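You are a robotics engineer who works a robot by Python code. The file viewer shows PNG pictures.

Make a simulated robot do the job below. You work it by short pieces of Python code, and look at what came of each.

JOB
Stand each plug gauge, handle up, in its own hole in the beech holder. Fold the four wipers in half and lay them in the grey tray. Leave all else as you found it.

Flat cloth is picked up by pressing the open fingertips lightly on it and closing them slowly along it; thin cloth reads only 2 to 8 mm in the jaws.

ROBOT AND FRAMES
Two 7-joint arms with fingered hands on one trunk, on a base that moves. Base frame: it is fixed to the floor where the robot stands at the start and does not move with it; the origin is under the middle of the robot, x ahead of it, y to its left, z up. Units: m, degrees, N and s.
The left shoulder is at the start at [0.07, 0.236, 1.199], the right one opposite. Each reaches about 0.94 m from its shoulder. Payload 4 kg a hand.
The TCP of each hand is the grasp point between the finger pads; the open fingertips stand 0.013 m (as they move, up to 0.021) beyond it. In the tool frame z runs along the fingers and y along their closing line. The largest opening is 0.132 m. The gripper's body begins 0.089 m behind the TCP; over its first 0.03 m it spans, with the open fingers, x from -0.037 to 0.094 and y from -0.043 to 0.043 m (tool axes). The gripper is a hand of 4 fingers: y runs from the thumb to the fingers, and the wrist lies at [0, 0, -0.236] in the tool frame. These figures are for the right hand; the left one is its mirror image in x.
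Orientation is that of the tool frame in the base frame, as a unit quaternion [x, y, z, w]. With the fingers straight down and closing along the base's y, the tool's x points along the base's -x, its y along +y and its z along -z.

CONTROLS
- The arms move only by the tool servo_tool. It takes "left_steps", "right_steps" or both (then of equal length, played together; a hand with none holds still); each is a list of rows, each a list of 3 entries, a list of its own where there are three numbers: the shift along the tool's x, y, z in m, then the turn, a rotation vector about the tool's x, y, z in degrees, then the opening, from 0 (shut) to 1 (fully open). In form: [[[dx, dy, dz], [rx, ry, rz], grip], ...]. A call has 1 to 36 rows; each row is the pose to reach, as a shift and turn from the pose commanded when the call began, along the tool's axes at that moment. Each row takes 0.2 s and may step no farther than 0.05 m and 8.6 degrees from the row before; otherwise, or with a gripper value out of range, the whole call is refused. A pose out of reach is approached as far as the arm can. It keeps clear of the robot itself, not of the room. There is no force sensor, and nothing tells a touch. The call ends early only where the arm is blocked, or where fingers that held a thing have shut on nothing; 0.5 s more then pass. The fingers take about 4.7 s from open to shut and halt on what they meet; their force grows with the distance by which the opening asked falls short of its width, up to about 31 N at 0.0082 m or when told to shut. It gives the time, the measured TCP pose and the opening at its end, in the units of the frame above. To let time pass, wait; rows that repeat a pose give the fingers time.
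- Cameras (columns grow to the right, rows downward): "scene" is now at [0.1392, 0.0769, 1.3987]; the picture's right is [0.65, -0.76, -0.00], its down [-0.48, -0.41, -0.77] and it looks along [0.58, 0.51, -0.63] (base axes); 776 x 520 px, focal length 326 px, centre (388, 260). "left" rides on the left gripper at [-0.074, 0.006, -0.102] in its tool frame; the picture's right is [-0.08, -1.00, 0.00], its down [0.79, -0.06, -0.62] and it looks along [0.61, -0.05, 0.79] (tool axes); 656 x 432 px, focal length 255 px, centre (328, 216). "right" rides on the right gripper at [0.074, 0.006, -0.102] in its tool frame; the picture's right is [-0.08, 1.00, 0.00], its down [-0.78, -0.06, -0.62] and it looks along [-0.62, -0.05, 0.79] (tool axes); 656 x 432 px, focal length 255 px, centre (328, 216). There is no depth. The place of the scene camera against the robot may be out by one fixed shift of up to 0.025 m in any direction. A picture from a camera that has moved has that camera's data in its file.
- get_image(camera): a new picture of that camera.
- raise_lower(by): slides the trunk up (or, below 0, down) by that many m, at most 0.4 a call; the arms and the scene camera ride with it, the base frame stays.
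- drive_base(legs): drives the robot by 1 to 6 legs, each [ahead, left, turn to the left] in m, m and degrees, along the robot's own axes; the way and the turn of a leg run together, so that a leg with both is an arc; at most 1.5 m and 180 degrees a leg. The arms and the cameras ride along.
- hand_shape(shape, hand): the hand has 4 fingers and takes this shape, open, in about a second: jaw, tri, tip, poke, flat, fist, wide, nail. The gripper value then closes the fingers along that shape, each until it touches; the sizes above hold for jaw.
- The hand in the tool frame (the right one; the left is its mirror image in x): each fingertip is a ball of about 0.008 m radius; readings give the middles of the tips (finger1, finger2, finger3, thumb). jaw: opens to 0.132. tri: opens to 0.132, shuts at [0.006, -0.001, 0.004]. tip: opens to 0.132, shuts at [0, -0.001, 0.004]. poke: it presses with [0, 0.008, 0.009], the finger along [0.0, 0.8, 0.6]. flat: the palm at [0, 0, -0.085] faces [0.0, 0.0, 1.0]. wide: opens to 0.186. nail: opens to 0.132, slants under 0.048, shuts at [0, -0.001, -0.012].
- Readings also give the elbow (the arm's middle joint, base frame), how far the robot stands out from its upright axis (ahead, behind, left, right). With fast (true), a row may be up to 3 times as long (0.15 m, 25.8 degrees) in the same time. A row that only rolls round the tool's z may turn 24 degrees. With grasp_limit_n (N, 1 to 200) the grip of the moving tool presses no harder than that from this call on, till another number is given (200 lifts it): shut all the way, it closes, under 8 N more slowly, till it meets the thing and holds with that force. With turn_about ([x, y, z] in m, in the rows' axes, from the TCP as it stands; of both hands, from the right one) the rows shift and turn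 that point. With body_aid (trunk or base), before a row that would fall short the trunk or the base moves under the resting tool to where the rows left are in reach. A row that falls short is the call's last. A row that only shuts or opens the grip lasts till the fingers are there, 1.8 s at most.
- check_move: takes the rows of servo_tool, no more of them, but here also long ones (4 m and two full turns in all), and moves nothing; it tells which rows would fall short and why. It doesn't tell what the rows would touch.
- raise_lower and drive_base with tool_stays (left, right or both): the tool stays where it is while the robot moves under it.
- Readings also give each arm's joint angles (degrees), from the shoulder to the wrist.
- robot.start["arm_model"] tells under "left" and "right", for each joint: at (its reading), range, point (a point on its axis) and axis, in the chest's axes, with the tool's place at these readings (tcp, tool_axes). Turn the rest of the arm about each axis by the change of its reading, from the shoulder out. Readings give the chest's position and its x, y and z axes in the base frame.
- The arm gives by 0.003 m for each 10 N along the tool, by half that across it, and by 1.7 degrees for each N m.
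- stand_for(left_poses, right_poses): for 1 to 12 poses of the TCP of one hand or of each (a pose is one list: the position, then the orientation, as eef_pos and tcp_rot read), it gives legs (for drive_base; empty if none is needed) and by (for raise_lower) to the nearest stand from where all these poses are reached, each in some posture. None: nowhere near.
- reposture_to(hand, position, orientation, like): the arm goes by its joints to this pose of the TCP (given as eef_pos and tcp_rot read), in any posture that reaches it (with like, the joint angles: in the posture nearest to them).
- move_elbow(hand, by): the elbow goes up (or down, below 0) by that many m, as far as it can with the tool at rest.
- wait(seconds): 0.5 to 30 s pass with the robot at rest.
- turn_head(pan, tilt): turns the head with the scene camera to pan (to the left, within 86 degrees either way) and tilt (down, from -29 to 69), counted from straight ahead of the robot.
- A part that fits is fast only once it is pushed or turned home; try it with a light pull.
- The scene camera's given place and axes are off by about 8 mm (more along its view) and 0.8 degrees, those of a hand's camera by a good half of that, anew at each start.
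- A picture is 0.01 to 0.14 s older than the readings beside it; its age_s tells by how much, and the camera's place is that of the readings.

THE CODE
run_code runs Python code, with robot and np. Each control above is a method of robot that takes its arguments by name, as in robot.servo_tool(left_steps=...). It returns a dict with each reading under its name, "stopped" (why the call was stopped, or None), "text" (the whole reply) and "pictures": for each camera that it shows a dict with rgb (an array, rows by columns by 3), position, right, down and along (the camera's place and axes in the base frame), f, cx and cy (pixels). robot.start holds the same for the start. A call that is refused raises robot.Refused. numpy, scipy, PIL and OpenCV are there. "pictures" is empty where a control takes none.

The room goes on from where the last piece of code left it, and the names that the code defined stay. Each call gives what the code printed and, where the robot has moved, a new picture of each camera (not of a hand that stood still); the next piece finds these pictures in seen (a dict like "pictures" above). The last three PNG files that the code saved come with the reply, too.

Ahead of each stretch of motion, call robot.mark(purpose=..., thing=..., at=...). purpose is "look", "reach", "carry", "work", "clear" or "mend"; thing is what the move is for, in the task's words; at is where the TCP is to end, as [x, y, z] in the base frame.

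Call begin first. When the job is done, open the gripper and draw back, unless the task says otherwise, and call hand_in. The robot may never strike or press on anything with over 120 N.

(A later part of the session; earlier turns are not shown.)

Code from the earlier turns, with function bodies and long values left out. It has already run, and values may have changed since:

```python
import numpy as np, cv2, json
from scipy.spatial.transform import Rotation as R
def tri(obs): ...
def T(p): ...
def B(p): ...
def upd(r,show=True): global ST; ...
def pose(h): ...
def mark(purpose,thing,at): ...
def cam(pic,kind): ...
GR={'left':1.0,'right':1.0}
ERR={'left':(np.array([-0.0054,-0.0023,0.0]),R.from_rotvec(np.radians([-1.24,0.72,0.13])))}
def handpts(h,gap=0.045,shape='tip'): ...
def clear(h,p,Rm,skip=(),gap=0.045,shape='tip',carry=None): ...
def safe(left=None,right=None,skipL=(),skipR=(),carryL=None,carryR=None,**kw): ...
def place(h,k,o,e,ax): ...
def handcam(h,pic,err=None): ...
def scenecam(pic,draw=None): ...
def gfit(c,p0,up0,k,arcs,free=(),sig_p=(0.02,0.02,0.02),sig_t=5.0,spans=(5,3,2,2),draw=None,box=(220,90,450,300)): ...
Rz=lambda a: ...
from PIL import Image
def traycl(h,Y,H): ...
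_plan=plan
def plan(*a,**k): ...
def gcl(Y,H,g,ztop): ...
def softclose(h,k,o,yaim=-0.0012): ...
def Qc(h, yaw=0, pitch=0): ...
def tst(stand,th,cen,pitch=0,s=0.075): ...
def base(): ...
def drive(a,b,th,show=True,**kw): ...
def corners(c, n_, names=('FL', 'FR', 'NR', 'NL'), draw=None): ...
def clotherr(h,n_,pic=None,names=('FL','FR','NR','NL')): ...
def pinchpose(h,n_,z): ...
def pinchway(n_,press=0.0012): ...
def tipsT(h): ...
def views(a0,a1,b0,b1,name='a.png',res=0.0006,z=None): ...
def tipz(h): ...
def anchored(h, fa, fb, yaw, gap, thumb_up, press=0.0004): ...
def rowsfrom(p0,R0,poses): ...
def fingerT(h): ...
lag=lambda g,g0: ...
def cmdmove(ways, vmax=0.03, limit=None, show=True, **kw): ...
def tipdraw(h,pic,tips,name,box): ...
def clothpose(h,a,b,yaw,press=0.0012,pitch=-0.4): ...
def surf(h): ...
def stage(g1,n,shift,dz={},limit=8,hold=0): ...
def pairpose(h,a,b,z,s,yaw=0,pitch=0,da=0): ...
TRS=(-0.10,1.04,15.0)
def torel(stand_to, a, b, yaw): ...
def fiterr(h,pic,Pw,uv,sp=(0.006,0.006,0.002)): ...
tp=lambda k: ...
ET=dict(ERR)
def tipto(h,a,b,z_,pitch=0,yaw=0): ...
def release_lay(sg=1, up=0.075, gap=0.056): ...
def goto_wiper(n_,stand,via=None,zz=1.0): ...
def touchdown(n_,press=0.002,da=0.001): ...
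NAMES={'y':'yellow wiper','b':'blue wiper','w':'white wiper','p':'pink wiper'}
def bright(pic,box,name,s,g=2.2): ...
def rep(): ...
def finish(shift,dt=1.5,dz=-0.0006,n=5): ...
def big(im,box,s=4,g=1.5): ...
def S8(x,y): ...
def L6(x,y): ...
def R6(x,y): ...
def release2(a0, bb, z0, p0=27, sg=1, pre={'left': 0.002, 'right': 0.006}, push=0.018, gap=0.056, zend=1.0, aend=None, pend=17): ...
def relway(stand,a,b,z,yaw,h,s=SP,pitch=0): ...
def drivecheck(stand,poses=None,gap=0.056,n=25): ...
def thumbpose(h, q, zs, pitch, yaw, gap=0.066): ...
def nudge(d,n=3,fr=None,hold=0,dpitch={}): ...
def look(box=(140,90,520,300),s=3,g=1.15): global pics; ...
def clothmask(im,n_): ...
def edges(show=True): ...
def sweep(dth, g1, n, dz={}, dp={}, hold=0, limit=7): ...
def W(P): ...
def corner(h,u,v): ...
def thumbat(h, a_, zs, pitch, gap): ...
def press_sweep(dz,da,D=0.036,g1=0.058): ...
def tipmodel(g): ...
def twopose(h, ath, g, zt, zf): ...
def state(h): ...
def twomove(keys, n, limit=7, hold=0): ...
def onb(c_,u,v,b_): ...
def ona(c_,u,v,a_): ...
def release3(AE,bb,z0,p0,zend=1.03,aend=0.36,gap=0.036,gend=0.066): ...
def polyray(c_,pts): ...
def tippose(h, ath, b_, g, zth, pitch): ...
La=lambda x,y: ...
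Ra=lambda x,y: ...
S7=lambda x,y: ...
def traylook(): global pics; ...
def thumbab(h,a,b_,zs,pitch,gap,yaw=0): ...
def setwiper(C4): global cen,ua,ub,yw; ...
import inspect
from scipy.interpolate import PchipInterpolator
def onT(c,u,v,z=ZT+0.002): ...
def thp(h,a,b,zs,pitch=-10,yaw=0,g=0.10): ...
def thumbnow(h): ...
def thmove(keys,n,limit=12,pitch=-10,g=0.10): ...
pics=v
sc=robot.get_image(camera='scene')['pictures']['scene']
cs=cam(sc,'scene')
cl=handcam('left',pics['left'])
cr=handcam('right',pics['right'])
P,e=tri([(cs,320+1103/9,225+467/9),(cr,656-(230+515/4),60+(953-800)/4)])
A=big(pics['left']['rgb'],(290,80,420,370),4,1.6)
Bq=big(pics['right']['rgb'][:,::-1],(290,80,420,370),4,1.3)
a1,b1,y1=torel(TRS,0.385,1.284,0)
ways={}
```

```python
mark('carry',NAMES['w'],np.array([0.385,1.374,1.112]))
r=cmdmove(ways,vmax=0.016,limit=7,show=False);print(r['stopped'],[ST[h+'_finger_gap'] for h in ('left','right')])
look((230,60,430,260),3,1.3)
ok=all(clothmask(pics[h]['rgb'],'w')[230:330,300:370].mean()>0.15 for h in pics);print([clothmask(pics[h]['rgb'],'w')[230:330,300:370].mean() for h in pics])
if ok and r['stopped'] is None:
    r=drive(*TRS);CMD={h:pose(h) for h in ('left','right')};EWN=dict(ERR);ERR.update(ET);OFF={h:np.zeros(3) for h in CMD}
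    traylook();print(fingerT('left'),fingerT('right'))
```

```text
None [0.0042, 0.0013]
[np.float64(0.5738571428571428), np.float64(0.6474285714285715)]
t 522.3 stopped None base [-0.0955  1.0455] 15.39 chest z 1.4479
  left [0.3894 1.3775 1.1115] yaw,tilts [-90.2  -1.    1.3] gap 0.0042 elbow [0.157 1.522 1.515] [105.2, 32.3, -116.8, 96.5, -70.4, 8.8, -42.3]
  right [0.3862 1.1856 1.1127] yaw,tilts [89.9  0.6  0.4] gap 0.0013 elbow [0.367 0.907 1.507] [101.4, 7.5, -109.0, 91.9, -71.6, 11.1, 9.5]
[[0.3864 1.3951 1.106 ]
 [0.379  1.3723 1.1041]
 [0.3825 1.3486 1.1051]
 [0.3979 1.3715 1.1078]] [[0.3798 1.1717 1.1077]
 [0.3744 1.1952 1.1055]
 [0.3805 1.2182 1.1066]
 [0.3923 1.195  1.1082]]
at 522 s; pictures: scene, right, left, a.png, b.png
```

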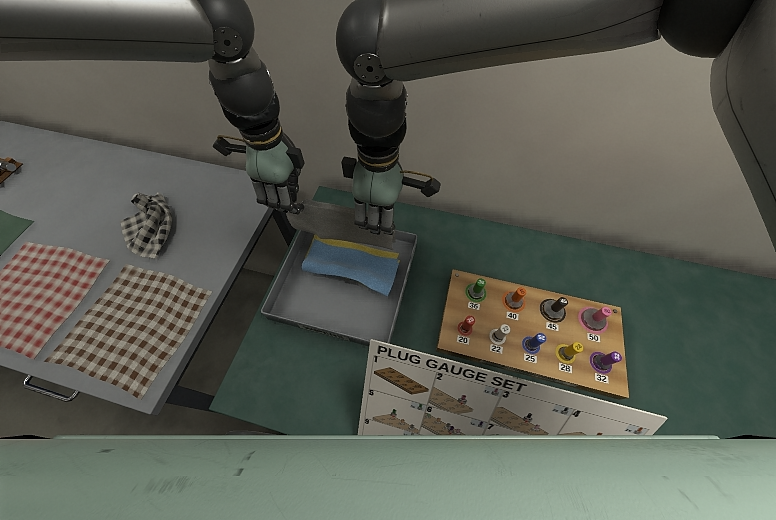

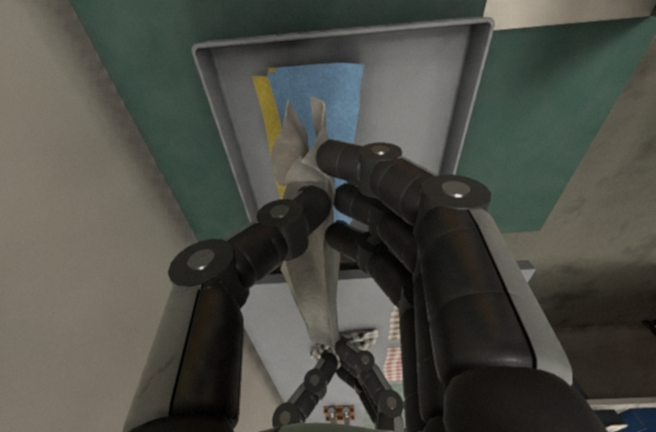

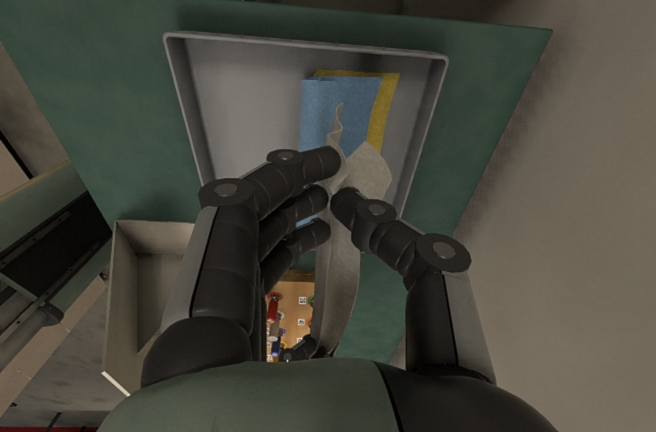

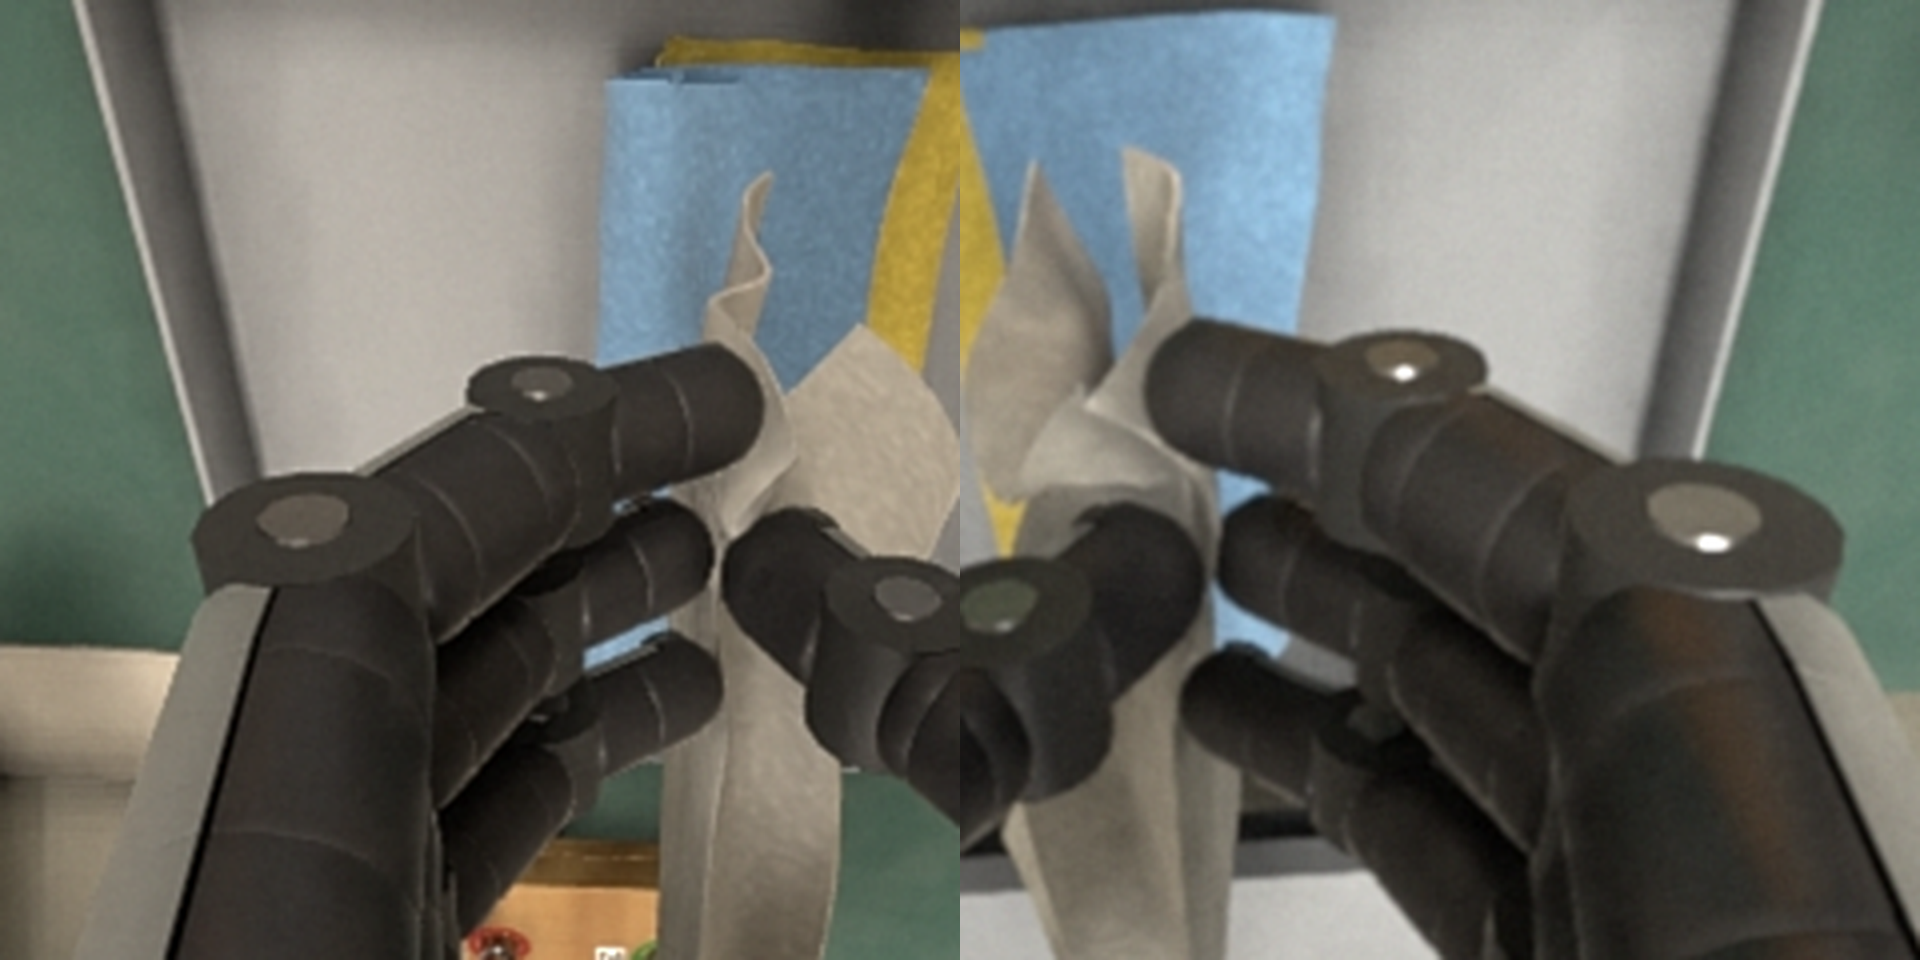

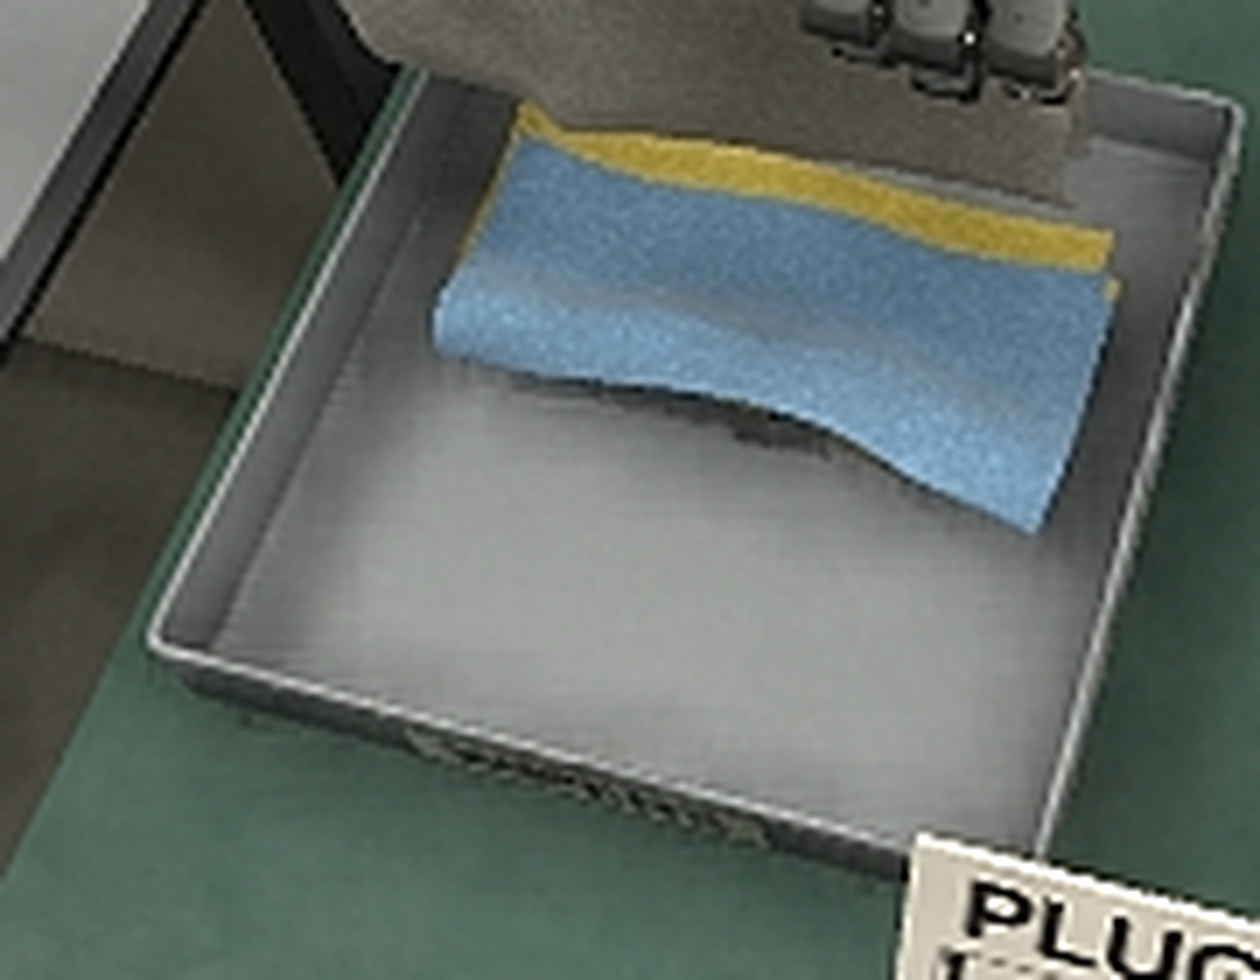

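```python
def wallclear(h,p,Rm,gap):
    H=handpts(h,gap,'jaw');P=p+ERR[h][0]+(ERR[h][1]*Rm).apply(H[:,:3]);r=H[:,3]
    dn=np.hypot(np.maximum(np.abs(P[:,0]-0.219)-0.003,0),np.maximum(P[:,2]-0.9055,0))-r
    df=np.hypot(np.maximum(np.abs(P[:,0]-0.511)-0.003,0),np.maximum(P[:,2]-0.9055,0))-r
    return round(dn.min()*1000,1),round(df.min()*1000,1)
bb={'left':1.3725,'right':1.1935}
for pit in (-10,-5,0,5):
    for a_ in (0.25,0.26,0.27):
        p,Rm=tipto('right',a_,bb['right'],0.884,pit)
        print(pit,a_,[wallclear('right',p,Rm,g)[0] for g in (0,0.016,0.03)],round(clear('right',p,Rm,gap=0.0,shape='jaw')['card']*1000))
# outline of the fingers in the tool frame, from the left camera's silhouette
cl=handcam('left',pics['left']);cr=handcam('right',pics['right'])
Image.fromarray(big(pics['right']['rgb'],(270,320,410,432),8,1.6)).save('a.png')
print([ (onb(cr,u,v,1.3485)) for u,v in ((345,343),(360,352),(374,360),(392,385),(405,400))])
```

```text
-10 0.25 [np.float64(-0.1), np.float64(-4.6), np.float64(-9.0)] 82
-10 0.26 [np.float64(5.2), np.float64(2.4), np.float64(-0.3)] 92
-10 0.27 [np.float64(13.9), np.float64(9.7), np.float64(6.5)] 102
-5 0.25 [np.float64(-2.7), np.float64(-5.9), np.float64(-9.0)] 65
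-5 0.26 [np.float64(1.7), np.float64(-1.4), np.float64(-1.8)] 74
-5 0.27 [np.float64(10.0), np.float64(6.0), np.float64(2.3)] 84
0 0.25 [np.float64(-5.3), np.float64(-7.0), np.float64(-9.0)] 47
0 0.26 [np.float64(-1.7), np.float64(-5.2), np.float64(-5.3)] 56
0 0.27 [np.float64(5.5), np.float64(2.6), np.float64(-1.7)] 66
5 0.25 [np.float64(-8.2), np.float64(-7.9), np.float64(-9.0)] 29
5 0.26 [np.float64(-4.7), np.float64(-8.7), np.float64(-9.0)] 38
5 0.27 [np.float64(1.0), np.float64(-0.0), np.float64(-4.7)] 47
[array([0.3805, 1.3485, 1.1022]), array([0.3684, 1.3485, 1.1104]), array([0.3577, 1.3485, 1.1174]), array([0.347 , 1.3485, 1.136 ]), array([0.3397, 1.3485, 1.146 ])]
at 522 s; pictures: a.png
```

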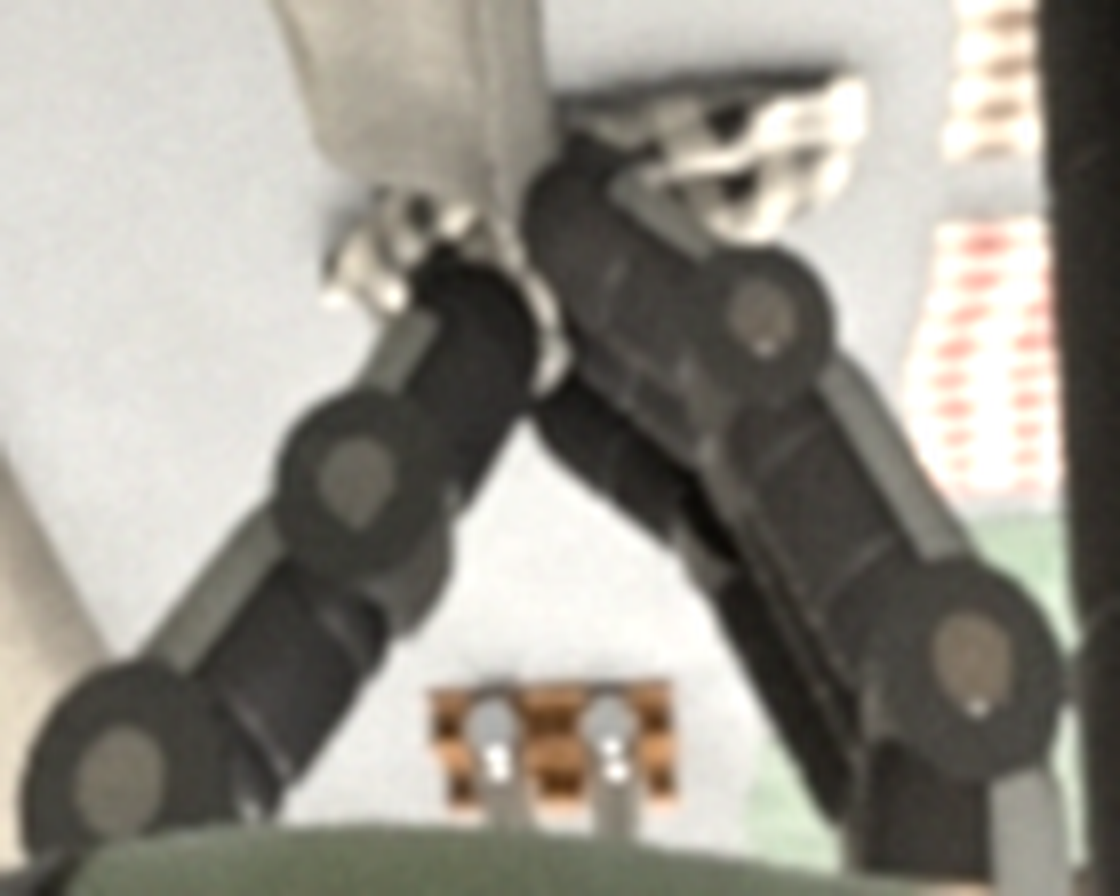

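```python
def laypath(K,bb,n,b0=None):
    # K rows: row index, a, z, pitch (true frame, middle of the pinch); starts from the commanded pose
    st={};PP={}
    for h in ('left','right'):
        p0,R0=CMD[h];m0=p0+ERR[h][0]+(ERR[h][1]*R0).apply([0,0.001,0.0035])
        Kh=np.array(K[h] if isinstance(K,dict) else K,float)
        pit0=Kh[0,3]
        KK=np.r_[[[0,m0[0],m0[2],pit0]],Kh[1:]];fI=PchipInterpolator(KK[:,0],KK[:,1:])
        pn,Rn=tipto(h,m0[0],m0[1],m0[2],pit0);dR=(R0*Rn.inv()).as_rotvec();P=[]
        for i in range(1,n+1):
            a_,z_,pt=fI(i);w=max(0,1-i/4);p,Rm=tipto(h,a_,bb[h]+(m0[1]-bb[h])*w,z_,pt)
            P.append((p,R.from_rotvec(dR*w)*Rm,0.0))
        PP[h]=P;st[h+'_steps']=rowsfrom(p0,R0,P)
    return st,PP
K=[[0,0,0,0],[4,0.398,1.052,0],[7,0.392,1.018,0],[9,0.374,1.002,0],[11,0.354,0.988,0],[14,0.325,0.960,-1],[17,0.295,0.924,-2],[20,0.274,0.894,-3],[22,0.268,0.884,-3]]
st,PP=laypath(K,bb,22)
print(robot.check_move(**st)['text'][:60],min(wallclear(h,*P[:2],0)[0] for h in PP for P in PP[h]),min(clear('right',*P[:2],gap=0.0,shape='jaw')['card'] for P in PP['right']))
for h in PP: CMD[h]=PP[h][-1][:2]
mark('carry',NAMES['w'],CMD['left'][0])
r=robot.servo_tool(**st,grasp_limit_n=7);upd(r,False);print(r['stopped']);rep();print([ST[h+'_finger_gap'] for h in ('left','right')])
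look((200,60,600,290),3,1.3)
```

```text
every row is in reach
left fingertips at the last pose, as n 7.6 0.07448311421023891
None
left [ 0.1 -0.9  0.1] [-0.24 -0.26  0.03] [878.4 877.2 878.4 878.4] [[-0.0235, 0.0046, 0.0036], [-0.0006, 0.0117, 0.0053], [0.0231, 0.008, 0.004], [0.0, -0.0071, 0.0015]]
right [-0.4 -0.1 -0.3] [ 0.21 -0.03  0.17] [877.6 875.9 877.1 876.2] [[0.0234, 0.0069, 0.0037], [-0.0002, 0.0122, 0.0057], [-0.0232, 0.006, 0.0043], [0.0001, -0.0057, 0.0028]]
[0.0042, 0.0013]
at 527 s; pictures: scene, right, left, a.png
```

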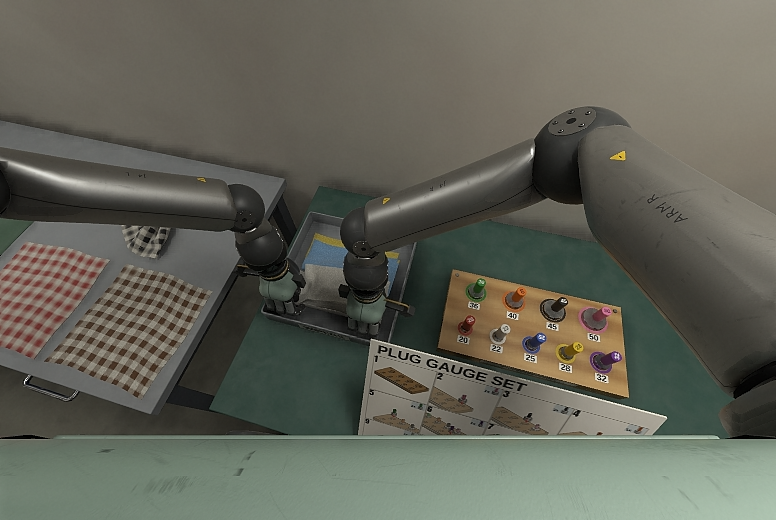

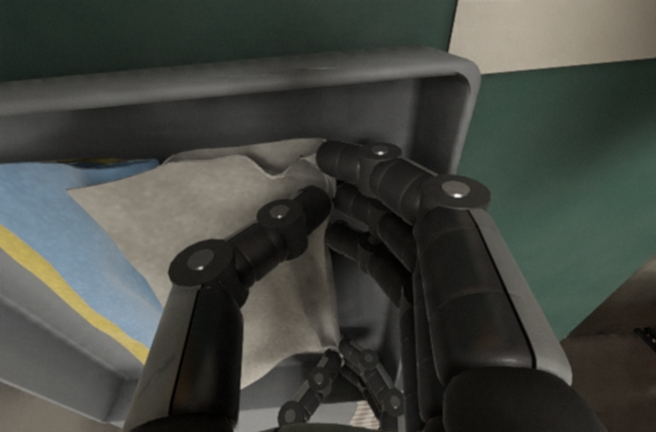

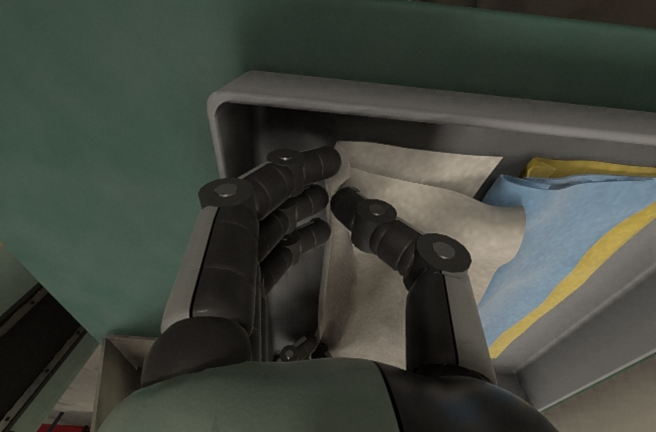

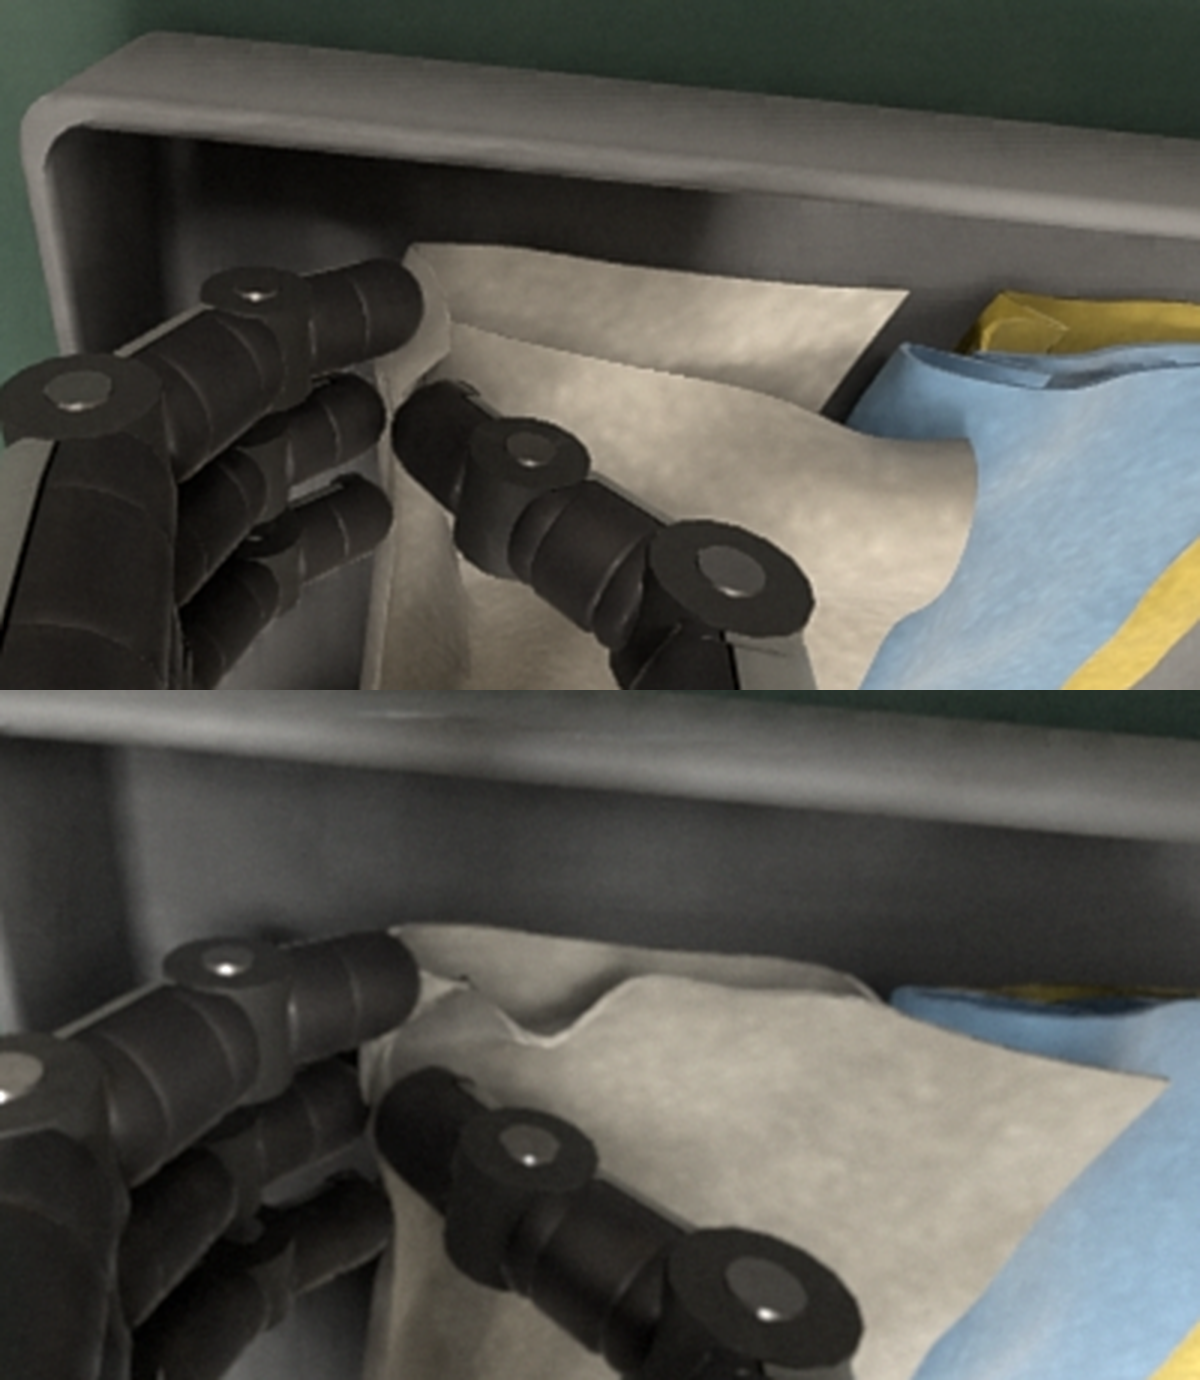

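```python
sc=robot.get_image(camera='scene')['pictures']['scene'];cs=cam(sc,'scene');cl=handcam('left',pics['left']);cr=handcam('right',pics['right'])
Image.fromarray(np.hstack([big(pics['left']['rgb'],(440,140,580,340),5,1.7),big(pics['right']['rgb'],(50,130,190,330),5,1.6)])).save('a.png')
Image.fromarray(big(sc['rgb'],(280,240,410,330),10,1.7)).save('b.png')
print('NL',onT(cl,503,157,0.867))
for z_ in (0.88,0.887,0.894): print(z_,'top left end',onT(cl,524,206,z_),onT(cl,523,235,z_),onT(cl,507,264,z_),onT(cl,487,288,z_),'FR',onT(cr,66,189.5,z_),onT(cr,110,240,z_))
print('top left side',onT(cl,352,168,0.873),onT(cl,440,187,0.872),'lower left side',onT(cl,338,142,0.868),'lower right',onT(cr,320,138,0.868),onT(cr,185,150,0.868),onT(cr,165,162,0.875))
v=views(0.21,0.46,1.14,1.43,name='c.png',z=0.877)
```

```text
NL [0.3568 1.3991 0.867 ]
0.88 top left end [0.3727 1.3778 0.88  ] [0.3833 1.3576 0.88  ] [0.3867 1.3322 0.88  ] [0.3855 1.3062 0.88  ] FR [0.3865 1.1759 0.88  ] [0.3854 1.2081 0.88  ]
0.887 top left end [0.3663 1.3821 0.887 ] [0.3763 1.3631 0.887 ] [0.3795 1.3392 0.887 ] [0.3784 1.3148 0.887 ] FR [0.3787 1.1724 0.887 ] [0.3777 1.2024 0.887 ]
0.894 top left end [0.3599 1.3864 0.894 ] [0.3693 1.3686 0.894 ] [0.3723 1.3462 0.894 ] [0.3712 1.3233 0.894 ] FR [0.371  1.1688 0.894 ] [0.37   1.1967 0.894 ]
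top left side [0.2768 1.3874 0.873 ] [0.3278 1.3802 0.872 ] lower left side [0.2679 1.3992 0.868 ] lower right [0.268  1.1672 0.868 ] [0.3325 1.1671 0.868 ] [0.3399 1.1692 0.875 ]
at 527 s; pictures: a.png, b.png, c.png
```

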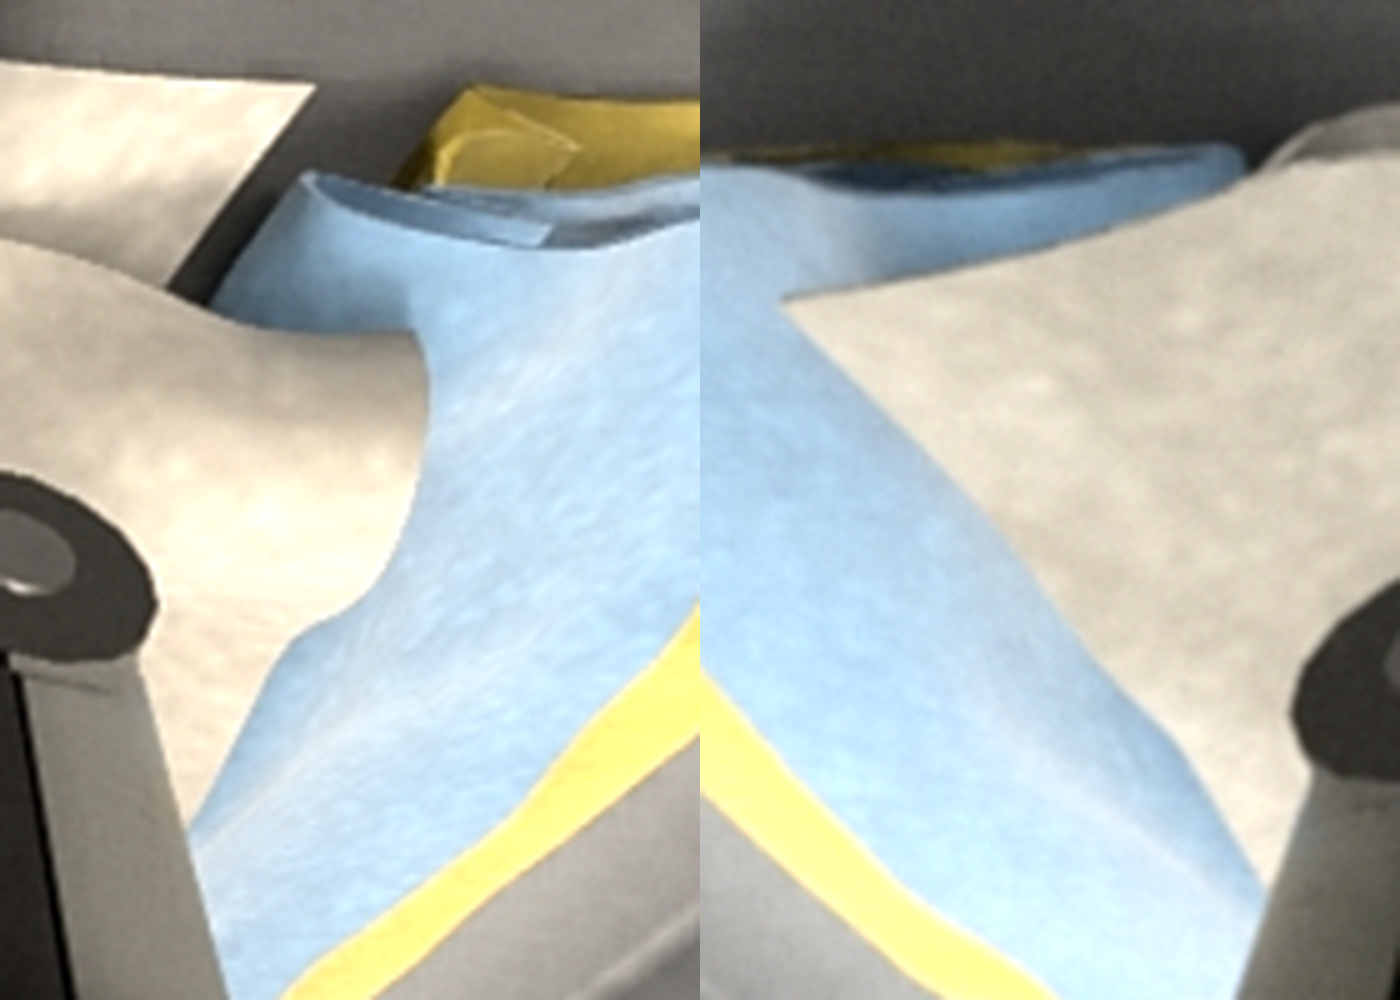

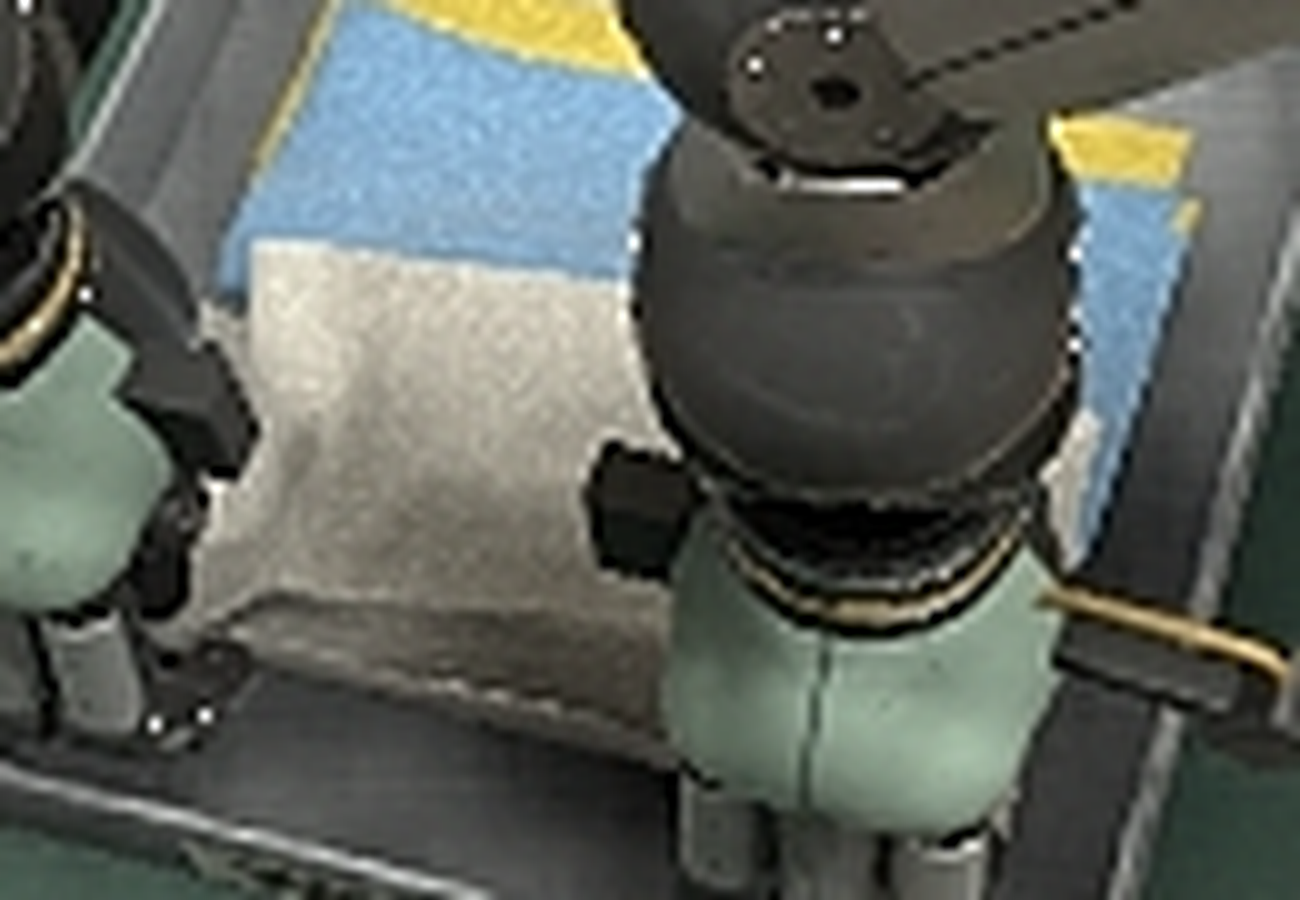

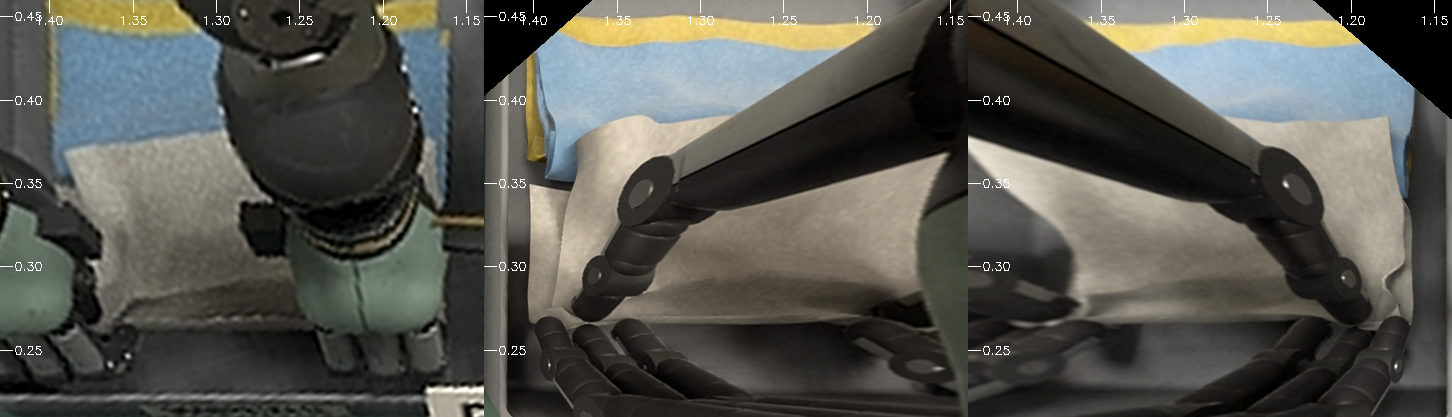

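```python
KR=[(0.270,0.8845,-3,0.018),(0.271,0.886,-3,0.018),(0.271,0.888,-4,0.018),(0.269,0.893,-5,0.018),(0.265,0.899,-6,0.018),(0.263,0.908,-6,0.024),(0.266,0.925,-5,0.03),(0.278,0.955,-3,0.036),(0.305,0.99,-1,0.044),(0.338,1.018,0,0.052),(0.356,1.028,0,0.056),(0.36,1.03,0,0.056)]
st={};PP={}
for h in ('left','right'):
    PP[h]=[(*tipto(h,a_,bb[h],z_,pt),g/.132) for a_,z_,pt,g in KR];st[h+'_steps']=rowsfrom(*CMD[h],PP[h])
print([wallclear('right',p,Rm,g*.132)[0] for p,Rm,g in PP['right']],min(clear('right',p,Rm,gap=g*.132,shape='jaw')['card'] for p,Rm,g in PP['right']))
for h in PP: CMD[h]=PP[h][-1][:2];GR[h]=PP[h][-1][2]
mark('clear',NAMES['w'],CMD['left'][0])
r=robot.servo_tool(**st,grasp_limit_n=12);upd(r,False);print(r['stopped']);rep();print([ST[h+'_finger_gap'] for h in ('left','right')])
traylook()
```

```text
[np.float64(4.2), np.float64(5.8), np.float64(7.7), np.float64(10.7), np.float64(10.3), np.float64(12.7), np.float64(20.6), np.float64(49.2), np.float64(90.4), np.float64(129.6), np.float64(147.3), np.float64(151.4)] 0.07633821557435796
None
left [ 0.3 -0.6  0.5] [ 0.11 -0.13  0.05] [1023.5 1024.  1023.2 1022.8] [[-0.023, 0.0346, 0.0049], [0.0001, 0.0347, 0.0043], [0.0234, 0.0347, 0.0051], [0.0009, -0.0366, 0.004]]
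right [-0.3 -0.5  0.3] [ 0.06 -0.19  0.04] [1021.1 1022.1 1021.4 1021.9] [[0.0222, 0.0359, 0.0064], [0.0, 0.0357, 0.0054], [-0.023, 0.0354, 0.0061], [0.0001, -0.0368, 0.0041]]
[0.0547, 0.0546]
at 530 s; pictures: scene, right, left, a.png, b.png
```

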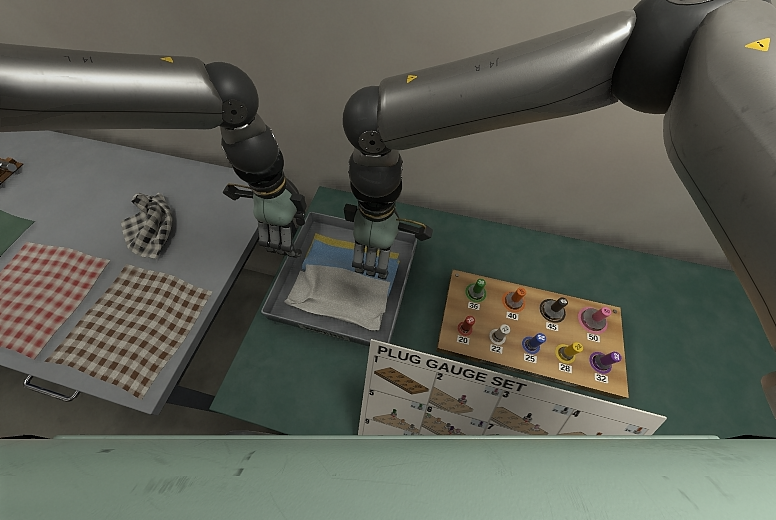

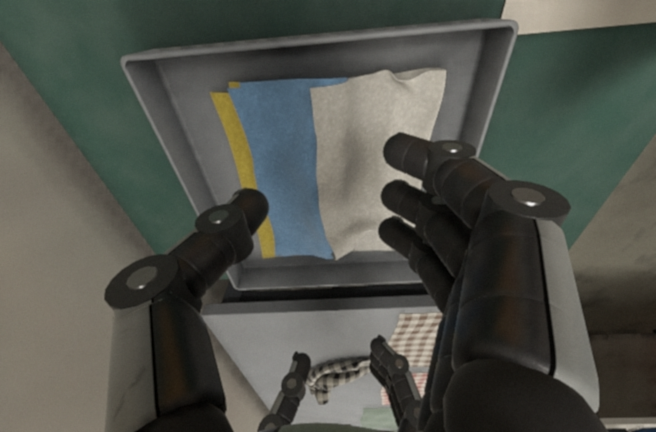

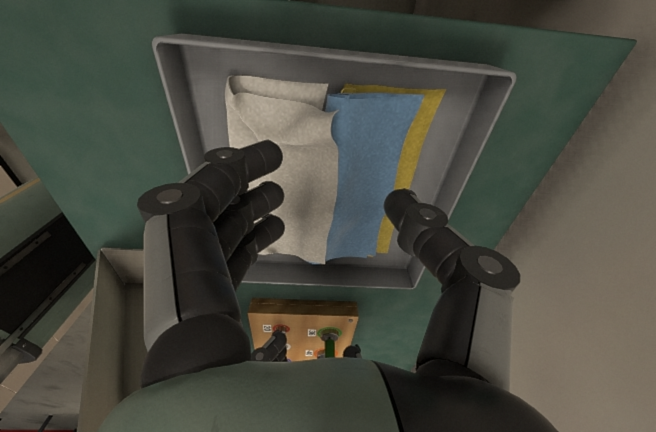

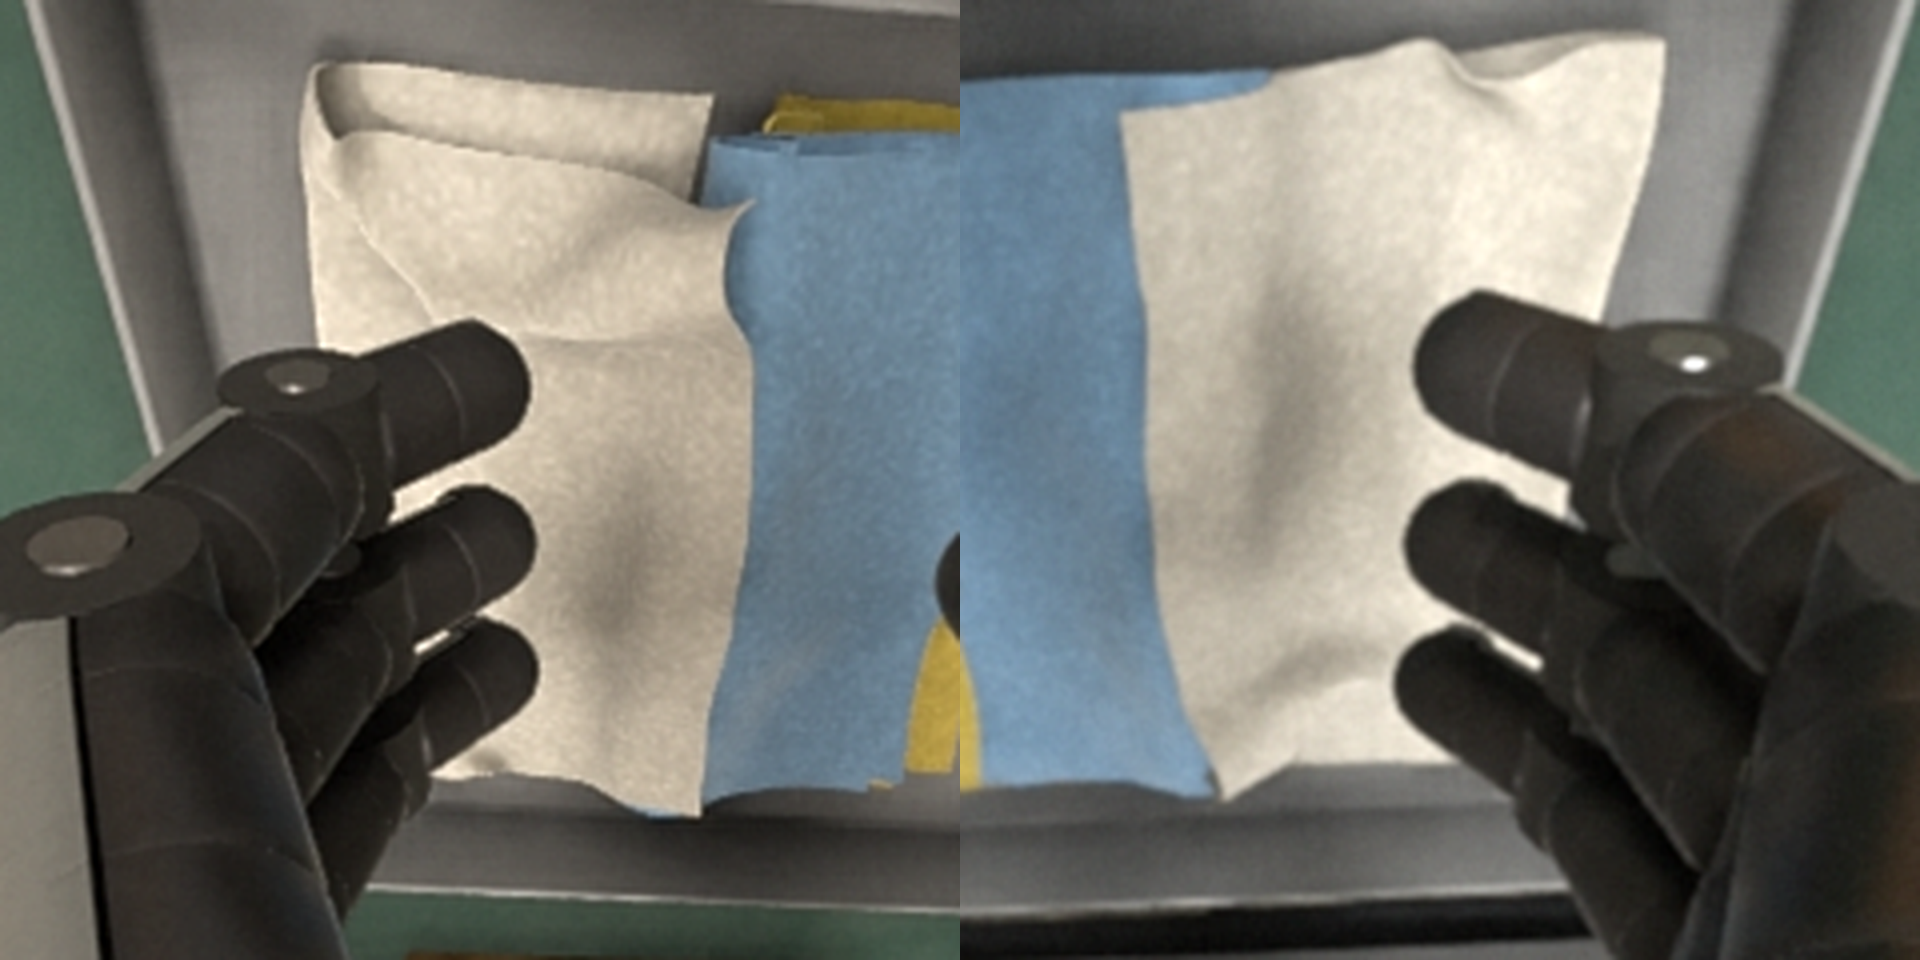

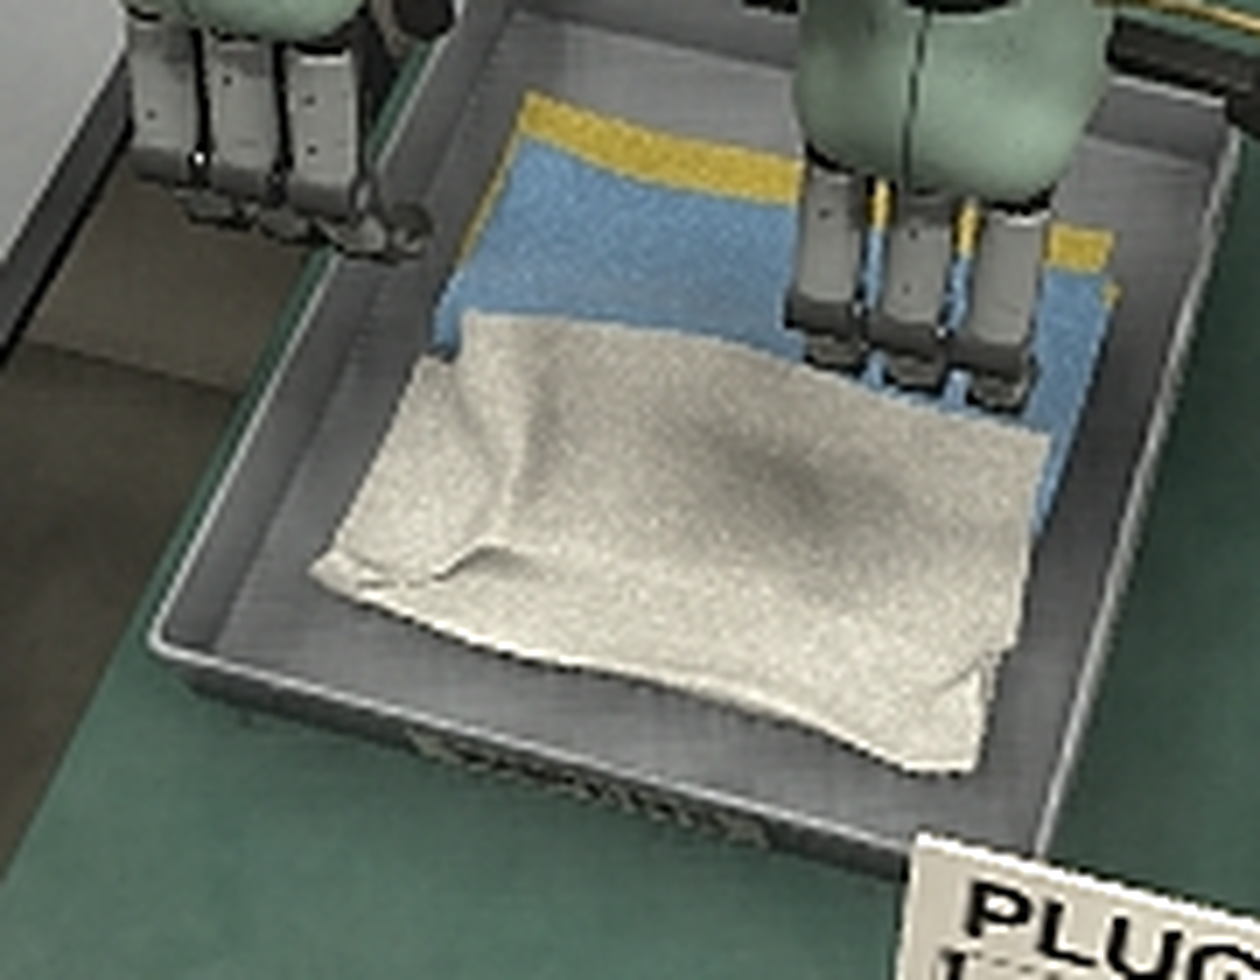

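```python
cs=cam(pics['scene'],'scene');cl=handcam('left',pics['left']);cr=handcam('right',pics['right'])
S=lambda x,y:(cs,240+x/7,220+y/7);L=lambda x,y:(cl,150+x/4,60+y/4);Rr=lambda x,y:(cr,270+(x-960)/4,60+y/4)
for nm,o in (('top FL',[S(465,313),L(755,198),Rr(1225,800)]),('top FR',[S(1050,437),L(700,817),Rr(1120,113)]),('low NL',[S(420,357),L(713,95)]),('crease L',[S(312,570),L(312,70)]),('crease R',[S(975,770),Rr(1664,40)]),
             ('blue crease L',[S(435,345),L(712,138)]),('yellow FL',[S(527,95),(cl,446,89.5)]),('yellow FR',[S(1113,233),(cr,210.5,93)])):
    P,e=tri(o);print(nm,T(P).round(3),e)
v=views(0.20,0.53,1.12,1.44,name='c.png',z=0.877,res=0.0005)
```

```text
top FL [0.363 1.384 0.894] [array([-0.5, -1. ]), array([-4.4,  0.1]), array([-1.9, -1.2])]
top FR [0.37  1.168 0.893] [array([ 0.1, -0.9]), array([ 0.1, -0.6]), array([ 2.2, -1.3])]
low NL [0.355 1.401 0.866] [array([ 0.7, -0.5]), array([-1.7, -1.6])]
crease L [0.262 1.4   0.877] [array([ 0.3, -0.1]), array([-0.6, -0.6])]
crease R [0.252 1.164 0.878] [array([-0.8, -0.3]), array([ 0.5, -2.5])]
blue crease L [0.355 1.393 0.876] [array([ 0.5, -0.4]), array([-1.3, -1.1])]
yellow FL [0.471 1.405 0.87 ] [array([ 0.3, -0.6]), array([-1.6, -0.7])]
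yellow FR [0.471 1.171 0.863] [array([-0.2, -0.2]), array([ 0.1, -0.9])]
at 530 s; pictures: c.png
```

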